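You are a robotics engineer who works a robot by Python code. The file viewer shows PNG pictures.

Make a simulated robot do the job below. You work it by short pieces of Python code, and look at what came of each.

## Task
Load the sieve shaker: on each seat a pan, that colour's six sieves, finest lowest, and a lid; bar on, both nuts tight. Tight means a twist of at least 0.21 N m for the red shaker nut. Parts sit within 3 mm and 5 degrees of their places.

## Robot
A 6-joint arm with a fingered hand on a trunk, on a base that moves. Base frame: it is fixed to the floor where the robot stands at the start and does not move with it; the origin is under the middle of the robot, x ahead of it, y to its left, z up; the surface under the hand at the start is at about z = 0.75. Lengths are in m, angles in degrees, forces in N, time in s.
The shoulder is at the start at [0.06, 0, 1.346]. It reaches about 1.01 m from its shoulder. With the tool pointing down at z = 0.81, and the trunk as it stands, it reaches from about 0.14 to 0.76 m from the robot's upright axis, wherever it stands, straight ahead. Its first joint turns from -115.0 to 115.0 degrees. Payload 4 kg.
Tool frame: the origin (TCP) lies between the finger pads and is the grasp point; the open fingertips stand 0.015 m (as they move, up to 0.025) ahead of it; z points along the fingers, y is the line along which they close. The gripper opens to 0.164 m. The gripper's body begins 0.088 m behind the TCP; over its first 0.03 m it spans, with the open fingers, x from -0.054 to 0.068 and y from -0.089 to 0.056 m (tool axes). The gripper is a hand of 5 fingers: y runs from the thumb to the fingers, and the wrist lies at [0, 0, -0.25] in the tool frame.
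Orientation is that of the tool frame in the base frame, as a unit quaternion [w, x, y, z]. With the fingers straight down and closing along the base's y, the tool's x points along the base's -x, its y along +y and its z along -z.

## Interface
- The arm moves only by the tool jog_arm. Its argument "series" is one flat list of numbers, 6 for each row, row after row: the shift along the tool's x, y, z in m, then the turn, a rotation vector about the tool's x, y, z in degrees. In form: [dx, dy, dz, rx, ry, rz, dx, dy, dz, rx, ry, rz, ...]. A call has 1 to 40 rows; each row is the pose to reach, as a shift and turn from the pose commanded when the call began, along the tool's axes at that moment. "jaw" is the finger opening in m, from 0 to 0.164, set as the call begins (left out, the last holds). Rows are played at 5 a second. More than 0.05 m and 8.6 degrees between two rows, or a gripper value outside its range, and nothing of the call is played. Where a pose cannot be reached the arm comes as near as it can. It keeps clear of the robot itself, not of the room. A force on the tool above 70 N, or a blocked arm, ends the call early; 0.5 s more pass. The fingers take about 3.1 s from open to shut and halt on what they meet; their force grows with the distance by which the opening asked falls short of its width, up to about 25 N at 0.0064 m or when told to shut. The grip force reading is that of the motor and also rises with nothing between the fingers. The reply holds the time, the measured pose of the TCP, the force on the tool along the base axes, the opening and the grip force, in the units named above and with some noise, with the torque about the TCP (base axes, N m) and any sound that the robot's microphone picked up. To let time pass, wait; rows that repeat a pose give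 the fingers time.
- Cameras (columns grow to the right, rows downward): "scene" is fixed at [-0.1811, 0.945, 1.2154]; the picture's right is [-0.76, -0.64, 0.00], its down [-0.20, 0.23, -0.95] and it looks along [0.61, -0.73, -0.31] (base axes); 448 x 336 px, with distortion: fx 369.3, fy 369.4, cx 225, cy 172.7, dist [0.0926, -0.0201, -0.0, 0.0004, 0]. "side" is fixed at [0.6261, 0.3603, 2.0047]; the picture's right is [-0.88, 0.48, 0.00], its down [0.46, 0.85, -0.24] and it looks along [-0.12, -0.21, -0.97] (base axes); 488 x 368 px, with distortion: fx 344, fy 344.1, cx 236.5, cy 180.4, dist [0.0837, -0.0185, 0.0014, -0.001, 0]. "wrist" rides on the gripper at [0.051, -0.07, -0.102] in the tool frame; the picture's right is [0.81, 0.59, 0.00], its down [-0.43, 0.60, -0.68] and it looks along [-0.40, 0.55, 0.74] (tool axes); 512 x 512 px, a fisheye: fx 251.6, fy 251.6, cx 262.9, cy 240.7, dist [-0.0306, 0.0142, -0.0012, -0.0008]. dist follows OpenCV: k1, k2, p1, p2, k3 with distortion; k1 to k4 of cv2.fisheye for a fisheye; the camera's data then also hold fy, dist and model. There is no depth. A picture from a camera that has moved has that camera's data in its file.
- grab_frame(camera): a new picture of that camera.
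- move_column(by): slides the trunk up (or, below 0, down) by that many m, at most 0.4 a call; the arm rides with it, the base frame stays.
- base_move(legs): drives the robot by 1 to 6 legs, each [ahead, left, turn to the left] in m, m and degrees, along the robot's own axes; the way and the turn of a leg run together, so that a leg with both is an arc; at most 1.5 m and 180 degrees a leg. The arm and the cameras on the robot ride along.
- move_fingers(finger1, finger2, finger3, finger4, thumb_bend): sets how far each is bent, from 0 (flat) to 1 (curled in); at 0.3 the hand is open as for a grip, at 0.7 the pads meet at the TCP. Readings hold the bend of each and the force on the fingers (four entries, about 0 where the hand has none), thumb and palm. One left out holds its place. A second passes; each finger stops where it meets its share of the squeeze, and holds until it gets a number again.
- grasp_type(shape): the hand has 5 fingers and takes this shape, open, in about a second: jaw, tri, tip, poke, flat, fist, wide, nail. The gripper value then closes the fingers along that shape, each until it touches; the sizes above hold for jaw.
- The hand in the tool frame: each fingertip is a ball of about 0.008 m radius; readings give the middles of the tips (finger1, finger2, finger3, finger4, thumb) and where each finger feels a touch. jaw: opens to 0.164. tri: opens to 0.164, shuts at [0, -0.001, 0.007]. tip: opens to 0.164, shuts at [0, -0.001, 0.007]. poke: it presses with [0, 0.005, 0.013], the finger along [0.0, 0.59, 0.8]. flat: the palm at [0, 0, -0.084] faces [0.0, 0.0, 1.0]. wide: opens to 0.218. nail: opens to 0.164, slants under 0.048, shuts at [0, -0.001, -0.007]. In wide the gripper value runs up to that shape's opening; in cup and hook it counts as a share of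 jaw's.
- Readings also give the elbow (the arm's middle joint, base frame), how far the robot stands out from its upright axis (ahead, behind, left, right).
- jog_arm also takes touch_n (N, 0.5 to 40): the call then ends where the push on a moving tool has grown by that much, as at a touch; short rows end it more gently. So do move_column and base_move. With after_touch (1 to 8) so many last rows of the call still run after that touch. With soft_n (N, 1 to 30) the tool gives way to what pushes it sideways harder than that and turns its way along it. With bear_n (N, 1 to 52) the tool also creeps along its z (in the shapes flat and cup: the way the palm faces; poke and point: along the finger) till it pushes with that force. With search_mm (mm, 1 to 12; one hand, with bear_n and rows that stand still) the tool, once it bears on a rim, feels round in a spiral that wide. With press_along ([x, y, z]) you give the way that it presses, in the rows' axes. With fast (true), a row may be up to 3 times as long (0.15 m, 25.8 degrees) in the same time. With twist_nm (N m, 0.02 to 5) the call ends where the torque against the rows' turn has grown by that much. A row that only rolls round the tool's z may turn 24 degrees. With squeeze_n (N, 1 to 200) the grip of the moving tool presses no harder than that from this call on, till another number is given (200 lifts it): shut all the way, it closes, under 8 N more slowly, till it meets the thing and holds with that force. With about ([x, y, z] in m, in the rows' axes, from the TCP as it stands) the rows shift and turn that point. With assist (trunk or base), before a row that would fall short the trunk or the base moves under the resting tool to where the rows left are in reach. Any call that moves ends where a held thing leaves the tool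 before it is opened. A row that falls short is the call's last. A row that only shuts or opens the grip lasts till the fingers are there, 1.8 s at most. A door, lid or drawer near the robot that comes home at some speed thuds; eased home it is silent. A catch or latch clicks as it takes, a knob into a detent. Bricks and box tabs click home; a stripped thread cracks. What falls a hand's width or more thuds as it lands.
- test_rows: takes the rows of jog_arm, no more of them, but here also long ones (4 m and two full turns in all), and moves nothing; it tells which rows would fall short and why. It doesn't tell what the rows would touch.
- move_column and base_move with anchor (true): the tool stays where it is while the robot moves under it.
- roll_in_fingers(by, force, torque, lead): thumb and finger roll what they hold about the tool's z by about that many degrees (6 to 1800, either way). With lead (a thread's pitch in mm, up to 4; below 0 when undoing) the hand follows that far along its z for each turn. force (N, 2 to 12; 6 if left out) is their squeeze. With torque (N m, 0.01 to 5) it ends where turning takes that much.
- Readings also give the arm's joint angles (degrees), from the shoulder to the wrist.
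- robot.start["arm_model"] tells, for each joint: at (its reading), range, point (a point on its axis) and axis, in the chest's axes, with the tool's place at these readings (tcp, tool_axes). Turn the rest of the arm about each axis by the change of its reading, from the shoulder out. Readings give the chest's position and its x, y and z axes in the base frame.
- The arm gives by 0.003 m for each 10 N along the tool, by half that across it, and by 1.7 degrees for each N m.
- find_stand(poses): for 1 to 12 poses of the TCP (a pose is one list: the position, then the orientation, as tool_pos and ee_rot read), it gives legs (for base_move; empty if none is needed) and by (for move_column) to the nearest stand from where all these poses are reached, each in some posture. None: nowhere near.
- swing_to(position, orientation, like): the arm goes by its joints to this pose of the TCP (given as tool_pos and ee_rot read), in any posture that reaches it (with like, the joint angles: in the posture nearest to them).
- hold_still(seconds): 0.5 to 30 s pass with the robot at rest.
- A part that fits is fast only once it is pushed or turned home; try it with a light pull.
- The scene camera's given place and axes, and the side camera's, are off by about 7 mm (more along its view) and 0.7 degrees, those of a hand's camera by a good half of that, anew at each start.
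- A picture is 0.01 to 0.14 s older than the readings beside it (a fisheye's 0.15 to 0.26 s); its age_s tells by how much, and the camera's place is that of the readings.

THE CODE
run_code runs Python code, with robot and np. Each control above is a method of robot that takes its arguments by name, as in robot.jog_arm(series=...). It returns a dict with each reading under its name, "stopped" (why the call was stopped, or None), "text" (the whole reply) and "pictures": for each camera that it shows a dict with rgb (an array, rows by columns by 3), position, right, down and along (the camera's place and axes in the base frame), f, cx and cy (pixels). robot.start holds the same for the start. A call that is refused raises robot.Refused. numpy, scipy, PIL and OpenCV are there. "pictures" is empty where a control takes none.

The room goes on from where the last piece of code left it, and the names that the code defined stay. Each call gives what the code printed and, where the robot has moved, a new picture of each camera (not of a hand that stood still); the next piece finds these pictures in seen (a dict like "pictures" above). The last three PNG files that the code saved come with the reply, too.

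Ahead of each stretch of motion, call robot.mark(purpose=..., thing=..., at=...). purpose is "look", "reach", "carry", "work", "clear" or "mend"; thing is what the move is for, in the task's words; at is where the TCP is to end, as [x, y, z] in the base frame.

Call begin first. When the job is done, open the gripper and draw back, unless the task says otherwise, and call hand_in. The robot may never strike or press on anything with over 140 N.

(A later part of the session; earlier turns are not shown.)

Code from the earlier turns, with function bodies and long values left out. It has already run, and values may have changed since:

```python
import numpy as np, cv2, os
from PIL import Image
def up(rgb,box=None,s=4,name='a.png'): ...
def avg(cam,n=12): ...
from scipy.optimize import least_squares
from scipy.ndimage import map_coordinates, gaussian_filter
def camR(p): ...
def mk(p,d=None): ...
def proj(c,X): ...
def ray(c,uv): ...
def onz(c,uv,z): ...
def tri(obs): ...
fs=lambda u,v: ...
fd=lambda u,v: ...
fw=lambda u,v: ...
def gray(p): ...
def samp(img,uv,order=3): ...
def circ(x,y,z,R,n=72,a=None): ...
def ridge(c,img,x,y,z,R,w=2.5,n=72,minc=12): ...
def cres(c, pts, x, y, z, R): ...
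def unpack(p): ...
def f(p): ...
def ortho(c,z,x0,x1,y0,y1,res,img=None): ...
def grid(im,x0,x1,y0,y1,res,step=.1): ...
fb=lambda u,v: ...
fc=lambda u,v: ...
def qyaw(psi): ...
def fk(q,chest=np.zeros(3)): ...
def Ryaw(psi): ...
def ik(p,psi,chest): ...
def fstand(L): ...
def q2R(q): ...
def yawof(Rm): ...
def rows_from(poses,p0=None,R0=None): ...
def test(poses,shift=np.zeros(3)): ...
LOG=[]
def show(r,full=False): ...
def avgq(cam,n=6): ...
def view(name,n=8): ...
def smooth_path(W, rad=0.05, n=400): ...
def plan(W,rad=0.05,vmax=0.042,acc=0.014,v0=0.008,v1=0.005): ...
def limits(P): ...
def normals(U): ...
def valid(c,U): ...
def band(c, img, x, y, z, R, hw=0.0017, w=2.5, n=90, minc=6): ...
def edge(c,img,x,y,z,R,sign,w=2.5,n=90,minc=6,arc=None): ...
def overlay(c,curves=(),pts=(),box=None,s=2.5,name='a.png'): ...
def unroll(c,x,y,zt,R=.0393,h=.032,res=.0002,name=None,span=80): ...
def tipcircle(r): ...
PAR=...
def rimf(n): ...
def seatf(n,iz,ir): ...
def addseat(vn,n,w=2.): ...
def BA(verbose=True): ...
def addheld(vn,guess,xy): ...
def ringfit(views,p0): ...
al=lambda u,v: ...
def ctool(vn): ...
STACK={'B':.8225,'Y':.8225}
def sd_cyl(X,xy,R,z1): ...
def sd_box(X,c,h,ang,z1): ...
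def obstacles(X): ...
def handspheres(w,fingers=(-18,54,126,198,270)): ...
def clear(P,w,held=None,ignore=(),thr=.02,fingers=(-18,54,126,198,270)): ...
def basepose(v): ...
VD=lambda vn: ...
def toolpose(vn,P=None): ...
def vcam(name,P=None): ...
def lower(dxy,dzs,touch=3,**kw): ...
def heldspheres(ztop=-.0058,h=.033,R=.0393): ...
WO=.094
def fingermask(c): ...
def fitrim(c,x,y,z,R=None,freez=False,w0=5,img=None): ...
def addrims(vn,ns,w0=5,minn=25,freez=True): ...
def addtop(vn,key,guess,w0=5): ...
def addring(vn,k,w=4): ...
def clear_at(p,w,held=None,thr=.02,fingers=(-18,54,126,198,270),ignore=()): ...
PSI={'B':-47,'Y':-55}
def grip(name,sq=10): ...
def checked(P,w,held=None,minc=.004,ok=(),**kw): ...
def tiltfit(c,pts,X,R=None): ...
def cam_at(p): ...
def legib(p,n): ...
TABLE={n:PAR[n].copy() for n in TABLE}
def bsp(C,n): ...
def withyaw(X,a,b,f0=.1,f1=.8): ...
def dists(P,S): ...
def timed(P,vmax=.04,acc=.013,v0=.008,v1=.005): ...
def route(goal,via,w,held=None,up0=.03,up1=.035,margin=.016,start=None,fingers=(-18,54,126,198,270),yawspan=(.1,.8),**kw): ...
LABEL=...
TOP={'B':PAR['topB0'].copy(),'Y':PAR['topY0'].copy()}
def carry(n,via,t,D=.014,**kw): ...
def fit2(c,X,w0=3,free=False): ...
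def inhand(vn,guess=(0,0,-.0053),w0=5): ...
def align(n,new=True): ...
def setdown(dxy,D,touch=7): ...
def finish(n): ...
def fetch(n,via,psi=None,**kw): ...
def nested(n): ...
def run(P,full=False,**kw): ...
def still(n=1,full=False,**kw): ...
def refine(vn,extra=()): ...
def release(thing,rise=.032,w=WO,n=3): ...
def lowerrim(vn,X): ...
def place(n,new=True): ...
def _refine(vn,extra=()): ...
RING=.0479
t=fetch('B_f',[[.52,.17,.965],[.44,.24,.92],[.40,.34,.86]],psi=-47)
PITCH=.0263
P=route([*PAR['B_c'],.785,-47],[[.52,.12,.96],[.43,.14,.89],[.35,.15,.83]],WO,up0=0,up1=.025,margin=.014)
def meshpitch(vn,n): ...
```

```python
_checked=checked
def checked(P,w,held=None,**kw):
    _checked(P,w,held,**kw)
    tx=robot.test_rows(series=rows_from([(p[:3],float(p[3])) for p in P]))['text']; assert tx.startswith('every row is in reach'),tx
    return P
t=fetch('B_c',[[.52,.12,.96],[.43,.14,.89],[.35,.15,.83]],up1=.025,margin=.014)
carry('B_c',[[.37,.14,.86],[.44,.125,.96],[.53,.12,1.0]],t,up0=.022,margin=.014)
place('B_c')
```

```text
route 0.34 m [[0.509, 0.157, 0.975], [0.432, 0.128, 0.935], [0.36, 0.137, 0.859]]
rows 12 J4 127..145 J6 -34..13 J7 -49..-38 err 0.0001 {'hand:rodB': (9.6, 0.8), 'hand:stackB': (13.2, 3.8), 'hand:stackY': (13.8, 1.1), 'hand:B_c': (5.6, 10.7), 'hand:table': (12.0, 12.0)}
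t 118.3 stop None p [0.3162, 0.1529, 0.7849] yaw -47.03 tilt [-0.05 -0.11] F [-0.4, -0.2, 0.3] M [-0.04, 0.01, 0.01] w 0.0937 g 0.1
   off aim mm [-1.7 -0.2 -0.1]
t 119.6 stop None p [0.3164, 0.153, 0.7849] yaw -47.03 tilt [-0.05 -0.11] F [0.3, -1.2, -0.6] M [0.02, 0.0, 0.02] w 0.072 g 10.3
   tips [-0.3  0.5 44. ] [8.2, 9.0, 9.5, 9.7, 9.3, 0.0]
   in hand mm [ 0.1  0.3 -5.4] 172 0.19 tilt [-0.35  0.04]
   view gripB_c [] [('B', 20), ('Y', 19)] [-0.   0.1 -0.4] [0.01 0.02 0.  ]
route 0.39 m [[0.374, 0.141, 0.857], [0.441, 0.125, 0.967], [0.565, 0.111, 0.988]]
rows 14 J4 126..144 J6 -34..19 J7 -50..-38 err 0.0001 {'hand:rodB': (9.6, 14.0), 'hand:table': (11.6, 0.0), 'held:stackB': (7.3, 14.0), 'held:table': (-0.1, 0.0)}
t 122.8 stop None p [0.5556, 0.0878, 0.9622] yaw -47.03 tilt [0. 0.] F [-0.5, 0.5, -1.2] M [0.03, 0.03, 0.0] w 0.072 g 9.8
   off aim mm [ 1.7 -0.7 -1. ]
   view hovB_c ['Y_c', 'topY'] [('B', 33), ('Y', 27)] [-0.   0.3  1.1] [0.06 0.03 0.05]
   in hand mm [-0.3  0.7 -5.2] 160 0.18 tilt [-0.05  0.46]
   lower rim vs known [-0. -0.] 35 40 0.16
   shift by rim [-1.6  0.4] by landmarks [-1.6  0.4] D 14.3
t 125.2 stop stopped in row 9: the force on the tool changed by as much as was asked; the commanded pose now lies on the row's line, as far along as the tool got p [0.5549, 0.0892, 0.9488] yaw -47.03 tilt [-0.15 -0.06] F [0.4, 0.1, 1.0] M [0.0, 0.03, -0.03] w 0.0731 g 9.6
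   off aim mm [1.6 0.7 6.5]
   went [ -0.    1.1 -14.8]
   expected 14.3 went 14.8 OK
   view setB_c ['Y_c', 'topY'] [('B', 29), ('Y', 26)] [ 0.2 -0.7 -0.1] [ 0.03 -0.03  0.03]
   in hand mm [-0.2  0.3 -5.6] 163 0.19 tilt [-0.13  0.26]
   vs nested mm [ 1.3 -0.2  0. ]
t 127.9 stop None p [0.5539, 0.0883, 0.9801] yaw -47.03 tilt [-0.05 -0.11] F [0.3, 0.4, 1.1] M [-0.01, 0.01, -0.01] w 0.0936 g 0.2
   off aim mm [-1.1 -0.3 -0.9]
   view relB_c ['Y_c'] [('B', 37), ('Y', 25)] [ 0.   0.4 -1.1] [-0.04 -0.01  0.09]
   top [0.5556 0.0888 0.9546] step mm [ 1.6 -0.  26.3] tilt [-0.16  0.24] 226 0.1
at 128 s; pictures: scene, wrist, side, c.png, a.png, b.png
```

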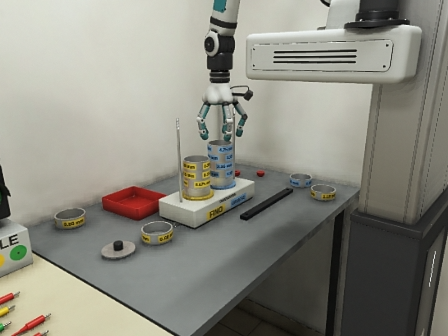

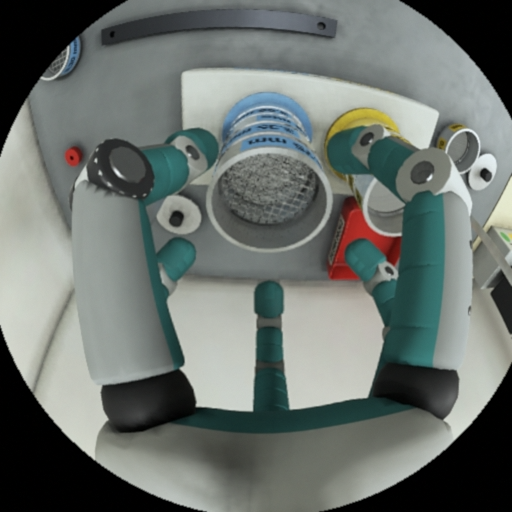

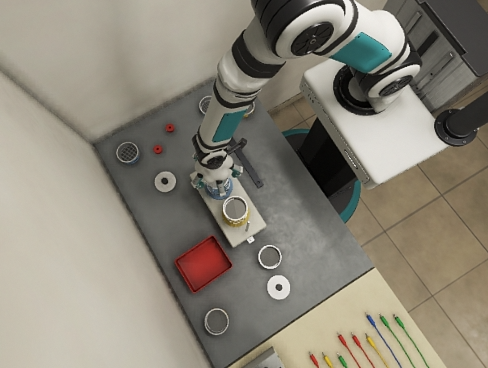

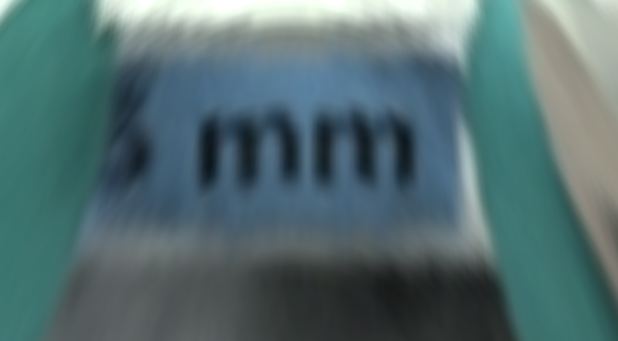

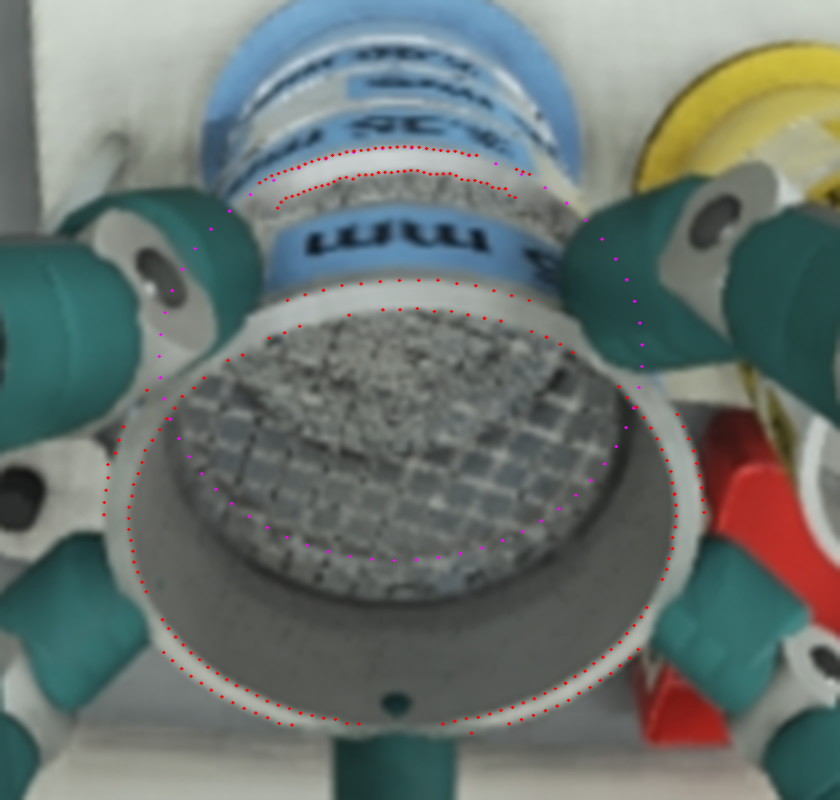

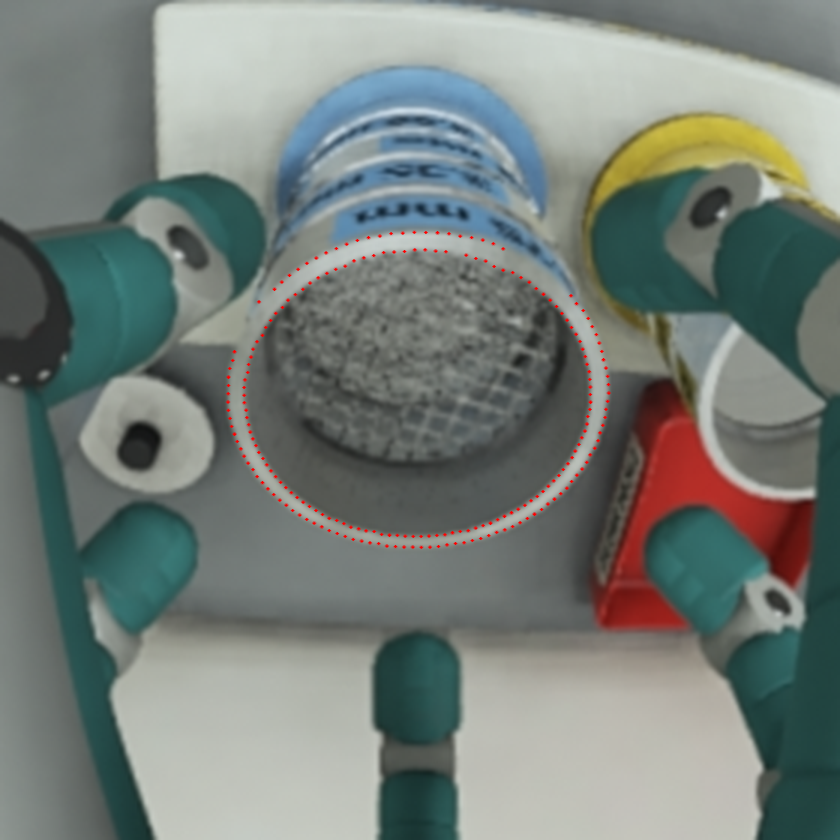

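```python
t=fetch('Y_c',[[.51,.13,.99],[.43,.25,.94],[.48,.37,.87]],psi=-55)
def stackcheck():
    out={}
    for cam in('side','scene'):
        c=mk(avgq(cam,6),PAR[cam])
        for k in'BY':
            img=gaussian_filter(gray(c),.4); x,y,z=TOP[k]; R=.0374
            for it in range(3):
                pts=ridge(c,img,x,y,z,R,w=1.8 if it==0 else 1.2,minc=10)
                if len(pts)<15: break
                s=least_squares(lambda p:cres(c,pts,p[0],p[1],z,R),[x,y],loss='soft_l1',f_scale=.3,x_scale=1e-3); x,y=s.x
            if len(pts)>=15: print(cam,k,'vs seat mm',((np.array([x,y])-PAR['Seat'+k])*1e3).round(1),len(pts),round(np.median(abs(s.fun)),2),'wrist said',((TOP[k][:2]-PAR['Seat'+k])*1e3).round(1))
        out[cam]=c
    return out
cc=stackcheck()
overlay(cc['scene'],[circ(*PAR['Seat'+k],z,.0392,40) for k in'BY' for z in (TOP[k][2],)],box=(160,100,270,220),s=10,name='a.png')
```

```text
route 0.45 m [[0.527, 0.144, 1.006], [0.424, 0.257, 0.952], [0.436, 0.326, 0.87]]
rows 14 J4 103..139 J6 -1..17 J7 -49..-0 err 0.0002 {'hand:rodB': (10.9, 0.6), 'hand:rodY': (14.8, 6.4), 'hand:stackB': (14.4, 0.6), 'hand:stackY': (14.6, 5.7), 'hand:Y_c': (6.0, 12.9), 'hand:table': (12.0, 14.0), 'hand:LidL': (6.3, 14.0)}
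t 131.1 stop None p [0.5134, 0.3855, 0.7841] yaw -55.03 tilt [-0.1   0.05] F [-0.4, -0.6, 0.0] M [0.0, -0.02, 0.0] w 0.0938 g 0.1
   off aim mm [-1.3 -0.1 -0.9]
t 132.2 stop None p [0.5135, 0.3854, 0.7845] yaw -55.03 tilt [-0.1   0.05] F [-0.1, 0.5, 0.5] M [-0.04, -0.01, -0.01] w 0.0718 g 9.9
   tips [-0.4  0.2 44.1] [6.8, 6.8, 7.3, 7.3, 7.1, 0.0]
   in hand mm [ 0.1  0.2 -5.2] 187 0.1 tilt [-0.07  0.16]
   view gripY_c ['Y_f'] [('Y', 36)] [0.3 0.3 0.5] [ 0.01 -0.02  0.02]
side B vs seat mm [ 1.9 -0.4] 72 0.1 wrist said [ 2.4 -0.2]
side Y vs seat mm [0.4 0. ] 71 0.09 wrist said [ 0.7 -0.9]
scene B vs seat mm [-2.4  4.2] 32 0.15 wrist said [ 2.4 -0.2]
scene Y vs seat mm [-3.2  5. ] 33 0.11 wrist said [ 0.7 -0.9]
at 132 s; pictures: scene, wrist, side, c.png, a.png
```

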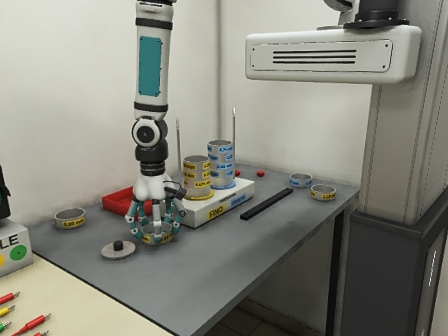

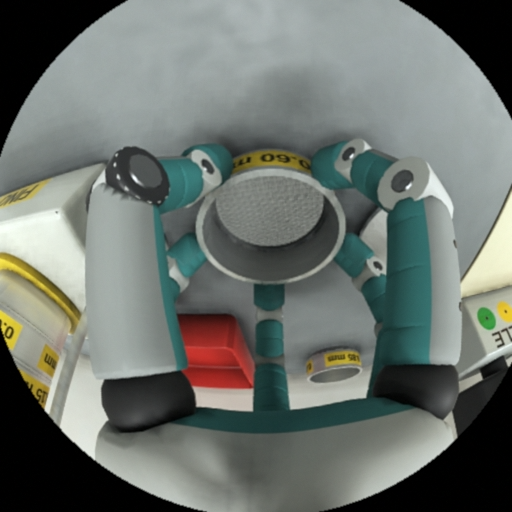

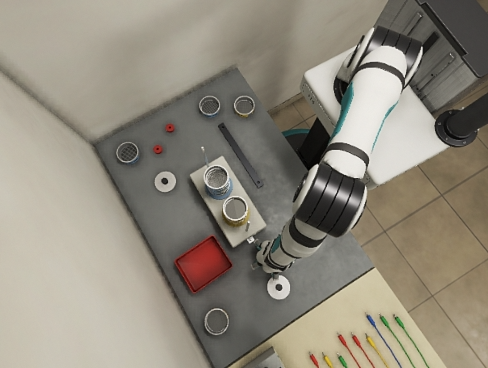

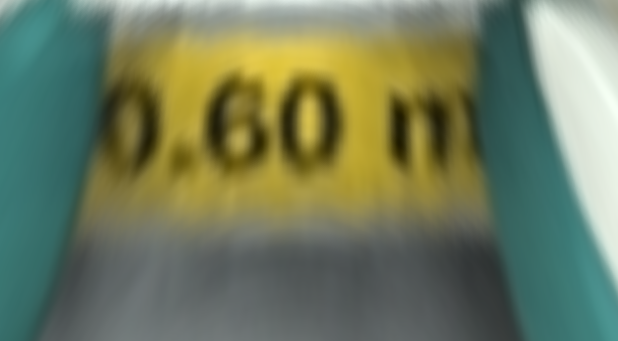

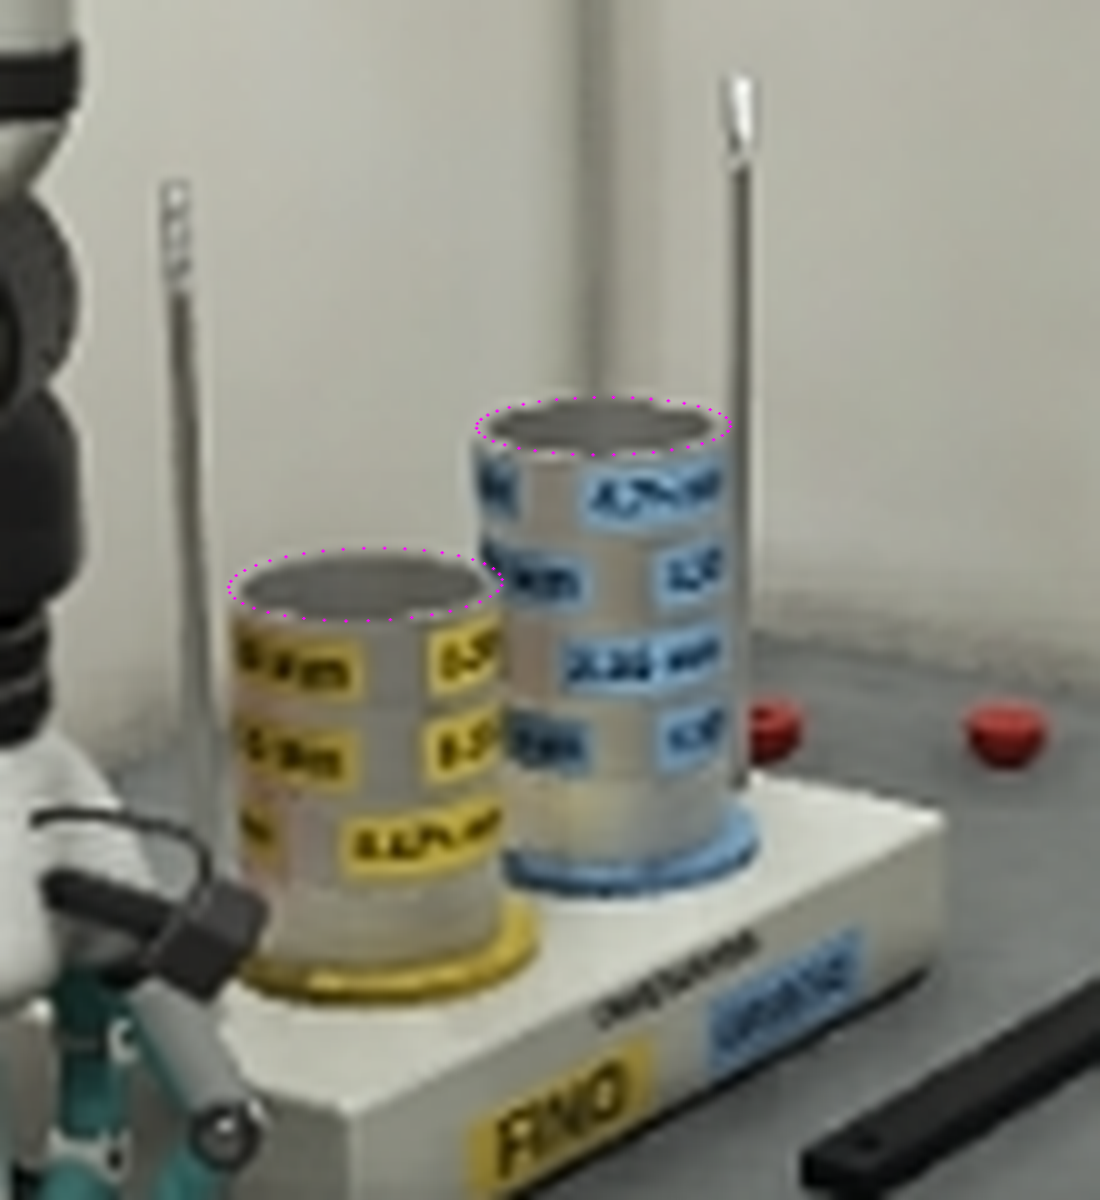

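```python
TOP['Y'][:2]=PAR['SeatY']+[.0005,-.0005]; TOP['B'][:2]=PAR['SeatB']+[.0021,-.0003]; TOP['Y'][2]=.9286; STACK['Y']=.9286
DRIFT=np.array([.0009,0.])
def bias(k):
    b=PAR['Seat'+k]-TOP[k][:2]; L=np.linalg.norm(b); return b*min(1,.0009/(L+1e-9))
def carry(n,via,t,D=.014,**kw):
    k=n[0]; Rm=Ryaw(PSI[k]); g=np.r_[TOP[k][:2]+bias(k)-DRIFT*1.5,TOP[k][2]+PITCH+D]-Rm@t
    hs=heldspheres(t[2]); P=route([*g,PSI[k]],via,.072,hs,**kw); checked(P,.072,hs)
    robot.mark(purpose='carry',thing=LABEL[n]+' onto its stack',at=[float(g[0]),float(g[1]),float(g[2]-D)])
    r=run(P); assert r['stopped'] is None
def nested(n):
    k=n[0]; ko='B' if k=='Y' else 'Y'; vn='set'+n; view(vn,6); refine(vn,[('top'+ko,TOP[ko])]); o,t=inhand(vn)
    d=o[0]-TOP[k]-[0,0,PITCH]; nested.off=o[0][:2]-PAR['Seat'+k]; print('   vs nested mm',(d*1e3).round(1),'vs seat',(nested.off*1e3).round(1)); return abs(d[2])<.0016 and abs(o[3]).max()<1.5
def place(n,new=True):
    k=n[0]; d1,d2,D=align(n,new); assert abs(d1-d2).max()<.0015 and abs(d1).max()<.005
    ok=setdown(d1*.6+d2*.4+bias(k)-DRIFT,D)
    if LOG[-1]['stopped'] and nested(n):
        if np.linalg.norm(nested.off)>.0019: print('OFF AXIS'); return False
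        finish(n); print('   top vs seat',((TOP[k][:2]-PAR['Seat'+k])*1e3).round(1)); return True
    print('NOT NESTED'); return False
carry('Y_c',[[.47,.37,.88],[.43,.25,.97],[.52,.17,1.01]],t)
place('Y_c')
```

```text
route 0.46 m [[0.498, 0.384, 0.843], [0.401, 0.228, 0.982], [0.563, 0.148, 0.998]]
rows 17 J4 105..141 J6 2..19 J7 -30..0 err 0.0002 {'hand:rodY': (8.9, 17.0), 'hand:table': (11.5, 0.0), 'hand:LidL': (13.1, 0.0), 'held:stackB': (16.0, 12.0), 'held:stackY': (7.3, 17.0), 'held:table': (-0.3, 0.0)}
t 136.0 stop None p [0.5462, 0.2018, 0.9629] yaw -55.03 tilt [-0.1   0.05] F [0.5, -0.1, -0.6] M [0.0, 0.0, 0.0] w 0.0718 g 9.8
   off aim mm [-0.1  1.2 -0.8]
   view hovY_c ['B_b'] [('B', 27), ('Y', 38)] [-0.5 -1.4  1.4] [-0.13 -0.   -0.05]
   in hand mm [ 0.3  0.3 -5.8] 168 0.1 tilt [-0.1   0.27]
   lower rim vs known [-0.1 -1.6] 24 16 0.22
   shift by rim [ 2.3 -1.9] by landmarks [ 2.4 -0.3] D 15.2
Traceback (most recent call last):
  File "code50", line 22, in <module>
    place('Y_c')
    ~~~~~^^^^^^^
  File "code50", line 15, in place
    k=n[0]; d1,d2,D=align(n,new); assert abs(d1-d2).max()<.0015 and abs(d1).max()<.005
                                         ^^^^^^^^^^^^^^^^^^^^^^^^^^^^^^^^^^^^^^^^^^^^^
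AssertionError
at 136 s; pictures: scene, wrist, side, a.png
```

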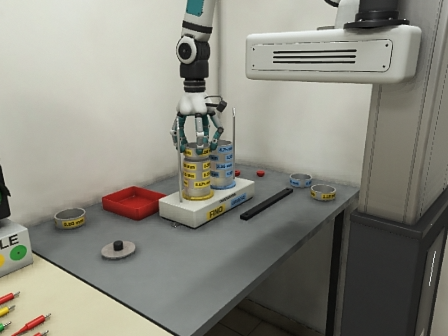

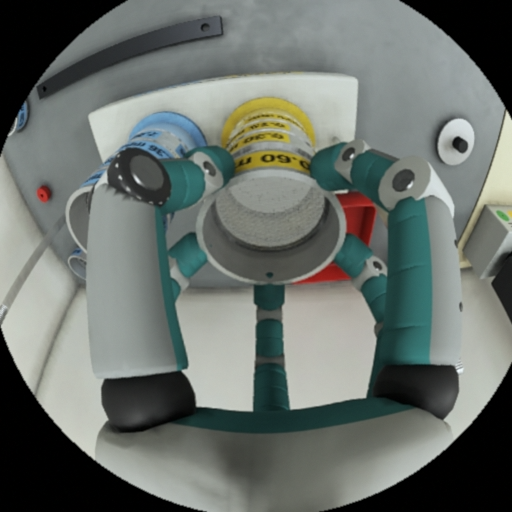

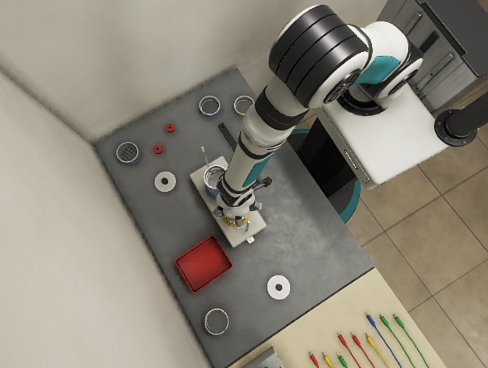

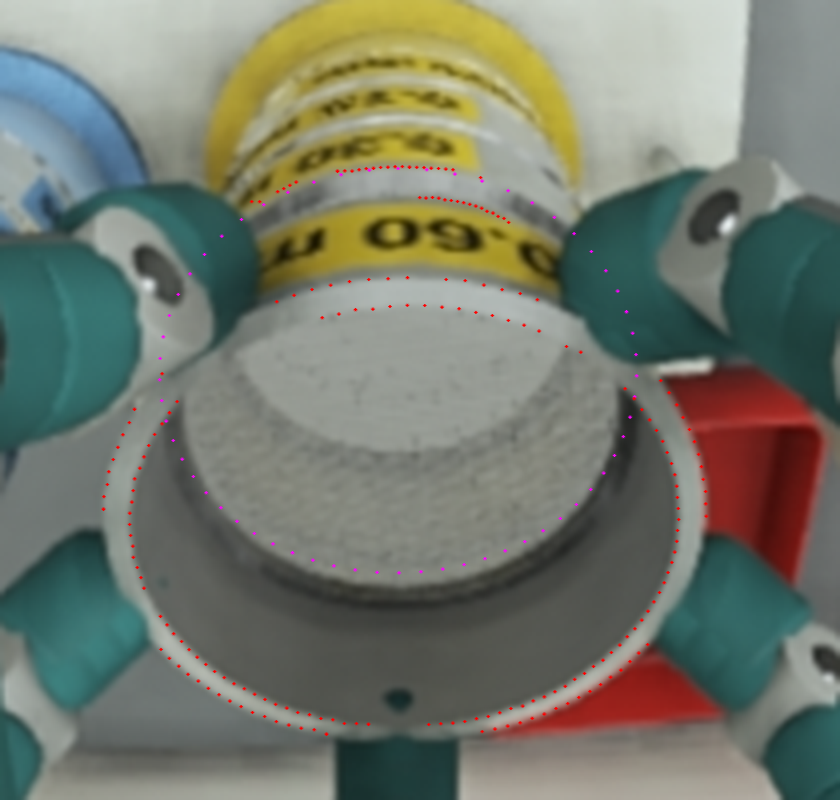

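```python
def place(n,new=True,drift=None):
    k=n[0]; drift=DRIFT if drift is None else np.array(drift)
    d1,d2,D=align(n,new); assert abs(d1-d2).max()<.0025 and abs(d1).max()<.005
    d=np.array([.5*d1[0]+.5*d2[0],.2*d1[1]+.8*d2[1]])
    ok=setdown(d+bias(k)-drift,D)
    if LOG[-1]['stopped'] and nested(n):
        if np.linalg.norm(nested.off)>.0019: print('OFF AXIS'); return False
        finish(n); print('   top vs seat',((TOP[k][:2]-PAR['Seat'+k])*1e3).round(1)); return True
    print('NOT NESTED'); return False
place('Y_c',False,[.0006,0])
```

```text
in hand mm [ 0.3  0.3 -5.8] 168 0.1 tilt [-0.1   0.27]
   lower rim vs known [-0.1 -1.6] 24 16 0.22
   shift by rim [ 2.3 -1.9] by landmarks [ 2.4 -0.3] D 15.2
t 138.2 stop stopped in row 9: the force on the tool changed by as much as was asked; the commanded pose now lies on the row's line, as far along as the tool got p [0.5472, 0.2007, 0.9484] yaw -55.03 tilt [-0.1   0.05] F [-0.5, -0.3, 0.7] M [-0.03, 0.03, 0.03] w 0.0716 g 9.4
   off aim mm [0.2 0.6 6.3]
   went [  1.5   0.5 -15.8]
   expected 15.2 went 15.8 OK
   view setY_c ['B_b', 'topB'] [('B', 27), ('Y', 38)] [-0.4  0.2  0.8] [ 0.1   0.02 -0.06]
   in hand mm [ 0.3  0.3 -6.1] 164 0.11 tilt [0.1 0.2]
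   vs nested mm [-0.7  1.   0.2] vs seat [-0.2  0.5]
t 141.0 stop None p [0.5484, 0.2013, 0.9805] yaw -55.03 tilt [-0.1   0.05] F [-0.7, -0.3, -0.2] M [0.0, 0.05, 0.02] w 0.0935 g 0.1
   off aim mm [ 0.9  0.4 -0.5]
   view relY_c [] [('B', 25), ('Y', 38)] [-0.5 -1.1 -0.5] [-0.02  0.02 -0.04]
   top [0.5481 0.2016 0.955 ] step mm [-0.1  1.3 26.4] tilt [-0.09  0.1 ] 227 0.1
   top vs seat [0.4 0.8]
at 141 s; pictures: scene, wrist, side, a.png, b.png
```

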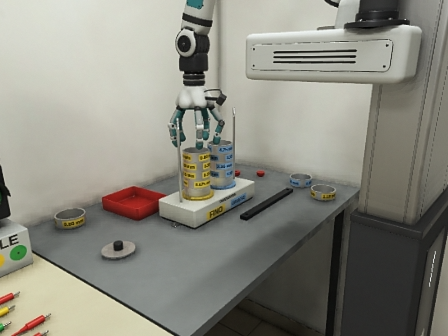

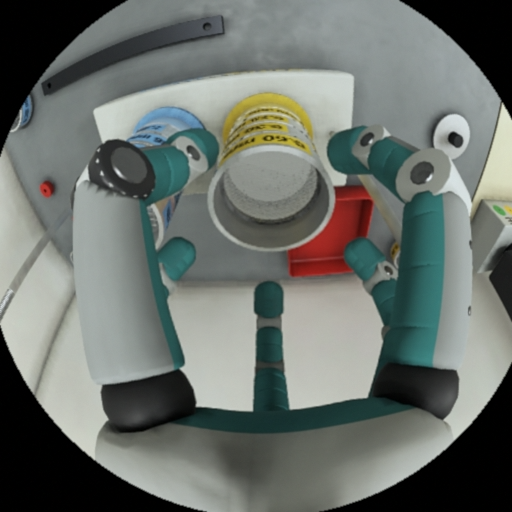

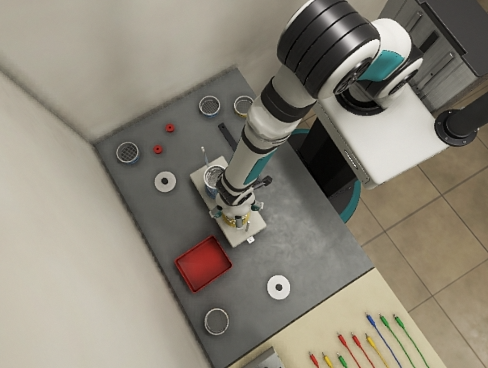

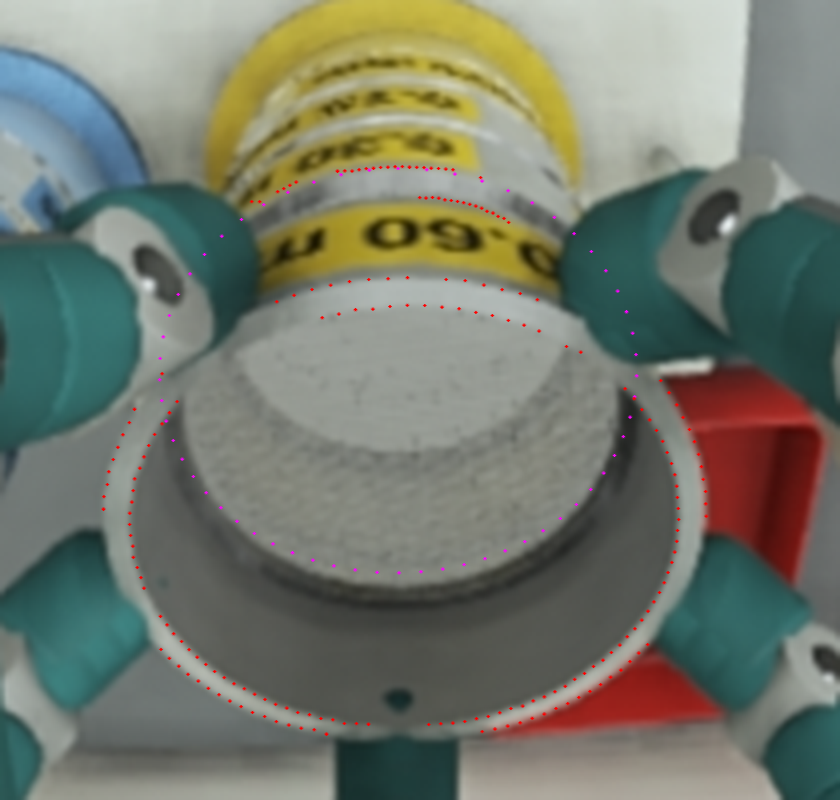

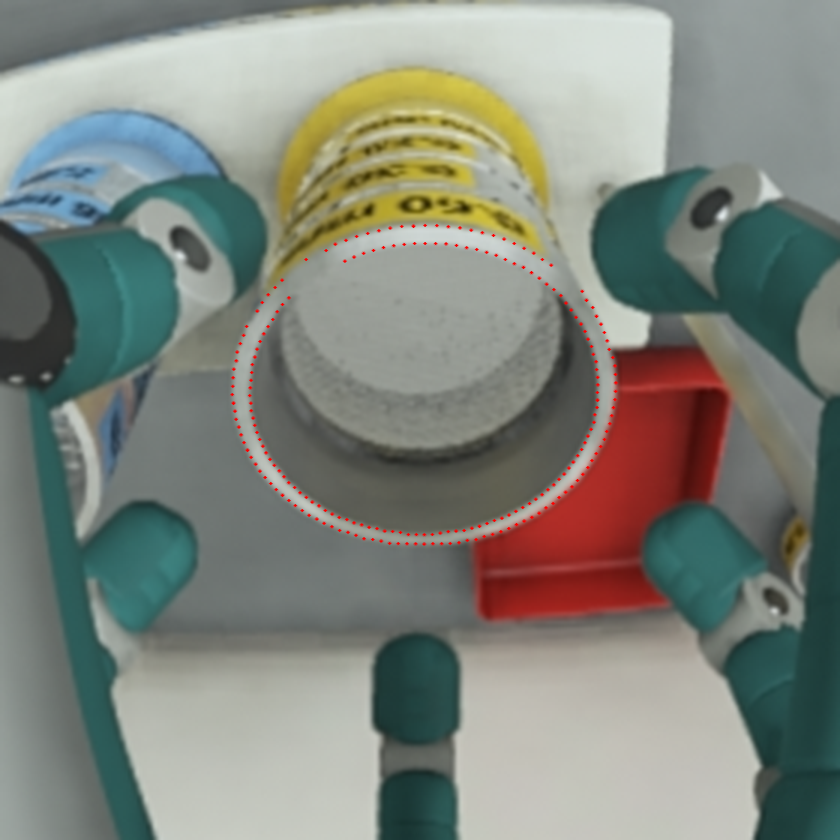

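```python
TOP['Y'][:2]=PAR['SeatY']+[.0002,.0006]; TOP['Y'][2]=.9548
print('wall',onz(vcam('gripPanL'),np.array([[540,858],[600,860],[830,878],[920,880]])/2.5-.5,.757),onz(vcam('gripY_c'),[[300,397],[370,392]],.757))
t=fetch('B_a',[[.52,.16,1.0],[.44,.03,.95],[.43,-.14,.87]],psi=-47)
carry('B_a',[[.43,-.14,.88],[.44,.04,.99],[.53,.12,1.03]],t)
place('B_a',drift=[.0007,0])
```

```text
wall [[0.855  0.3707 0.757 ]
 [0.8548 0.4009 0.757 ]
 [0.8895 0.5229 0.757 ]
 [0.9096 0.5843 0.757 ]] [[1.0643 0.4649 0.757 ]
 [1.1171 0.6704 0.757 ]]
route 0.53 m [[0.538, 0.167, 1.002], [0.434, -0.002, 0.981], [0.421, -0.049, 0.951]]
rows 16 J4 100..140 J6 5..16 J7 -95..-28 err 0.0003 {'hand:rodY': (10.2, 0.4), 'hand:stackB': (15.0, 5.3), 'hand:stackY': (14.7, 0.6), 'hand:B_a': (5.6, 14.9), 'hand:table': (12.0, 16.0), 'hand:bar': (14.0, 16.0)}
t 145.2 stop None p [0.4333, -0.2159, 0.7848] yaw -47.13 tilt [-0.12  0.3 ] F [-0.3, 0.5, 0.4] M [0.01, -0.01, 0.01] w 0.0935 g 0.0
   off aim mm [-0.4 -0.  -0.2]
t 146.3 stop None p [0.4332, -0.2157, 0.7846] yaw -47.13 tilt [-0.12  0.3 ] F [-0.1, -0.4, 0.6] M [0.01, -0.03, 0.02] w 0.0721 g 9.7
   tips [ 0.8  0.9 43.7] [8.2, 8.4, 8.1, 7.5, 8.2, 0.0]
   in hand mm [ 1.6  1.  -5.6] 188 0.1 tilt [-0.05  0.49]
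   view gripB_a ['Y_a'] [('B', 30)] [-0.2 -1.2 -0.5] [-0.01 -0.    0.02]
route 0.53 m [[0.44, -0.126, 0.879], [0.442, 0.08, 1.003], [0.559, 0.126, 1.022]]
rows 18 J4 102..141 J6 4..22 J7 -96..-47 err 0.0003 {'hand:rodB': (9.6, 18.0), 'hand:table': (10.7, 0.0), 'held:stackB': (7.3, 18.0), 'held:table': (-0.7, 0.0)}
t 151.2 stop None p [0.5523, 0.0887, 0.9894] yaw -47.13 tilt [0. 0.] F [-0.2, 0.5, -1.4] M [0.02, 0.0, 0.02] w 0.0718 g 9.2
   off aim mm [-1.1  1.8  0.1]
   view hovB_a [] [('B', 38), ('Y', 28)] [ 1.8 -0.1 -0.1] [-0.01 -0.04  0.02]
   in hand mm [ 1.6  0.5 -6.9] 177 0.1 tilt [-0.02 -0.09]
   lower rim vs known [0.  0.5] 33 33 0.16
   shift by rim [ 1.5 -0.1] by landmarks [ 1.5 -0.5] D 15.9
t 153.5 stop stopped in row 9: the force on the tool changed by as much as was asked; the commanded pose now lies on the row's line, as far along as the tool got p [0.5553, 0.0877, 0.9732] yaw -47.18 tilt [-0.16  0.2 ] F [-0.2, -0.7, 1.1] M [-0.03, 0.04, -0.01] w 0.0718 g 9.8
   off aim mm [0.8 0.3 6.2]
   went [  0.7  -0.  -16.7]
   expected 15.9 went 16.7 OK
   view setB_a ['topY'] [('B', 35), ('Y', 28)] [ 0.  -0.6  1.4] [-0.04 -0.04  0.11]
   in hand mm [ 1.4  0.6 -6.7] 181 0.11 tilt [-0.11  0.28]
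   vs nested mm [-0.9 -0.1  0.1] vs seat [ 1.2 -0.4]
t 156.2 stop None p [0.5535, 0.0876, 1.0046] yaw -47.18 tilt [-0.11  0.05] F [0.2, 0.6, -0.7] M [-0.01, -0.04, 0.0] w 0.094 g 0.1
   off aim mm [-1.5  0.5 -1.6]
   view relB_a [] [('B', 35), ('Y', 28)] [ 1.  -0.6 -0.3] [-0.04 -0.04  0.02]
   top [0.5539 0.0885 0.9807] step mm [-1.5 -0.2 26.1] tilt [-0.14  0.27] 230 0.1
   top vs seat [ 0.6 -0.5]
at 156 s; pictures: scene, wrist, side, c.png, a.png, b.png
```

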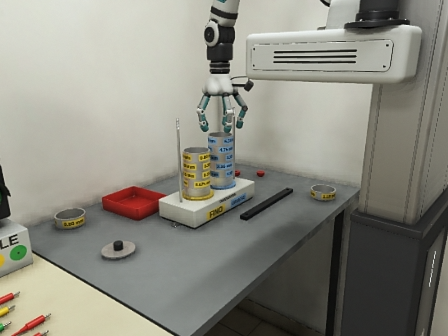

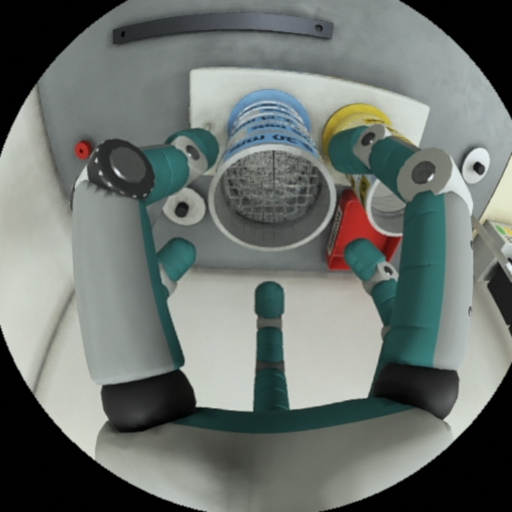

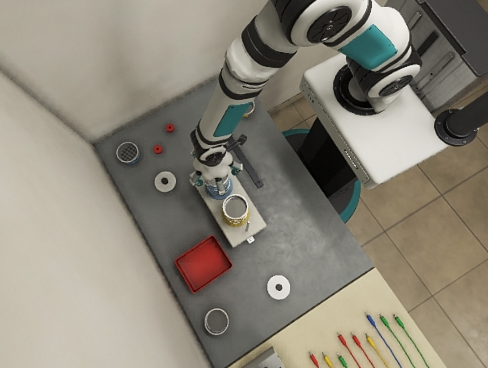

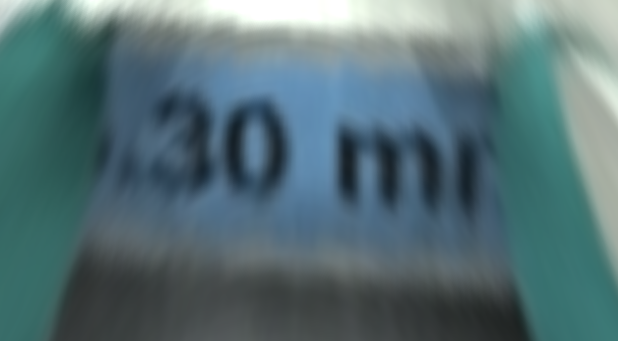

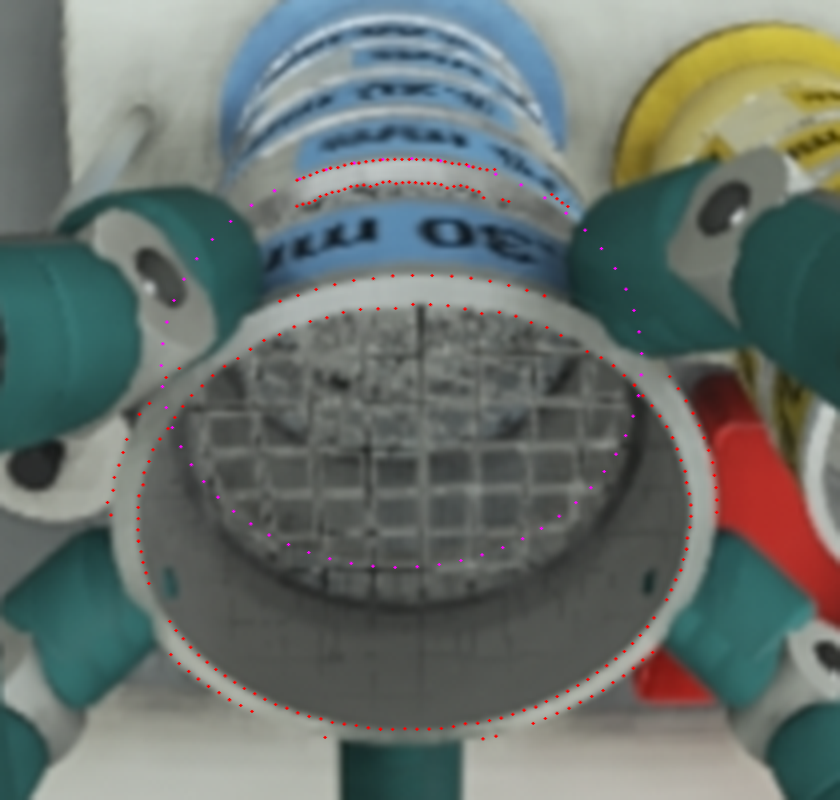

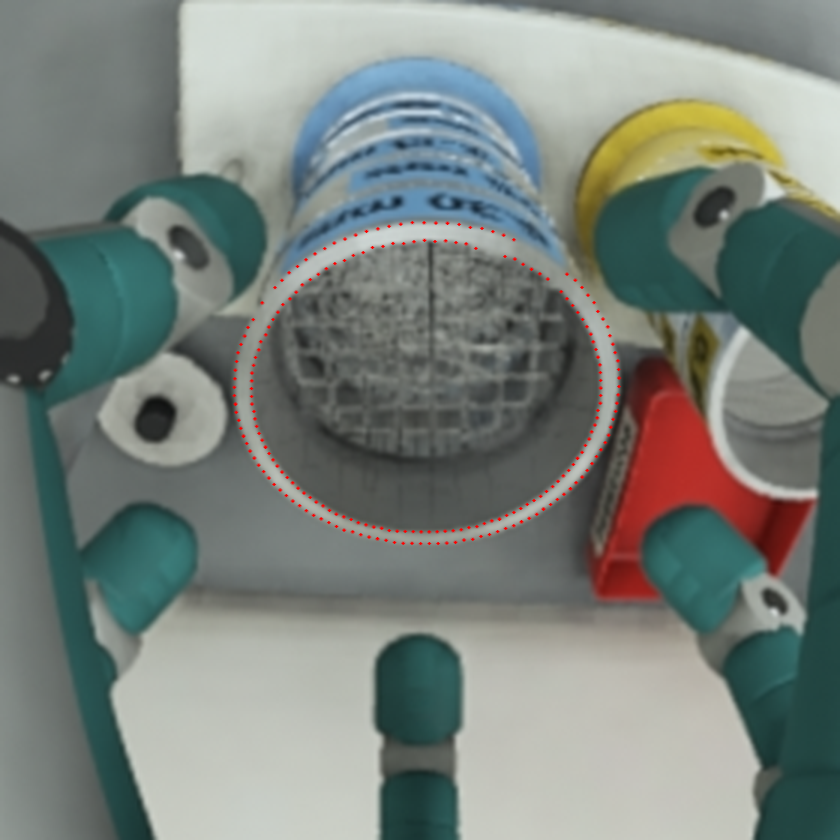

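```python
TOP['B'][:2]=PAR['SeatB']+[.0008,-.0005]
print(clear_at([*PAR['Y_f'],.785,-84],WO))
P=route([*PAR['Y_f'],.855,-84],[[.60,.13,1.015],[.69,.27,.98],[.75,.42,.92]],WO,up0=0,up1=.012,yawspan=(.25,.85)); checked(P,WO); print(P)
robot.mark(purpose='reach',thing=LABEL['Y_f'],at=[*map(float,PAR['Y_f']),0.785])
r=run(P); assert r['stopped'] is None
vn='overY_f'; view(vn,8); c=vcam(vn); p,Rm=toolpose(vn); o=fitrim(c,*PAR['Y_f'],PAR['zt'][0],freez=True); o=fit2(c,o[0],2.); print('sieve - tool',((o[0]-p)*1e3).round(1))
wl=np.array([[.886-.047*(y+.29),y,.757] for y in np.arange(.3,.6,.01)])
overlay(c,[wl],[o[1]]); Image.fromarray(unroll(c,*o[0],res=.0001,span=60)).save('c.png')
```

```text
{'hand:Y_f': 6.5, 'hand:table': 12.0, 'hand:wallF': 9.4}
route 0.49 m [[0.576, 0.126, 1.029], [0.669, 0.276, 0.988], [0.728, 0.403, 0.897]]
rows 15 J4 41..127 J6 21..52 J7 -49..23 err 0.0002 {'hand:rodB': (11.6, 0.0), 'hand:rodY': (15.9, 4.9), 'hand:stackB': (13.6, 0.6), 'hand:wallF': (9.4, 15.0)}
[[  0.5608   0.0985   1.0108 -47.    ]
 [  0.5739   0.1207   1.0152 -47.    ]
 [  0.5929   0.1527   1.0144 -47.    ]
 [  0.6125   0.1857   1.0084 -47.    ]
 [  0.6317   0.2182   0.999  -48.3387]
 [  0.6502   0.2503   0.9871 -52.6727]
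 [  0.6678   0.2818   0.973  -58.9614]
 [  0.6832   0.3107   0.958  -65.6719]
 [  0.6979   0.3393   0.9414 -72.3824]
 [  0.7129   0.3696   0.9225 -78.6068]
 [  0.7281   0.4003   0.904  -82.8105]
 [  0.7444   0.4318   0.8879 -84.    ]
 [  0.7592   0.4592   0.8755 -84.    ]
 [  0.7681   0.4752   0.8651 -84.    ]
 [  0.7696   0.4778   0.855  -84.    ]]
t 159.8 stop None p [0.7667, 0.4792, 0.8531] yaw -83.84 tilt [-0.01  0.16] F [-0.7, 0.2, 0.2] M [-0.02, 0.04, 0.04] w 0.094 g 0.1
   off aim mm [-2.9  1.4 -1.9]
sieve - tool [  2.6  -0.2 -63.1]
at 160 s; pictures: scene, wrist, side, a.png, c.png
```

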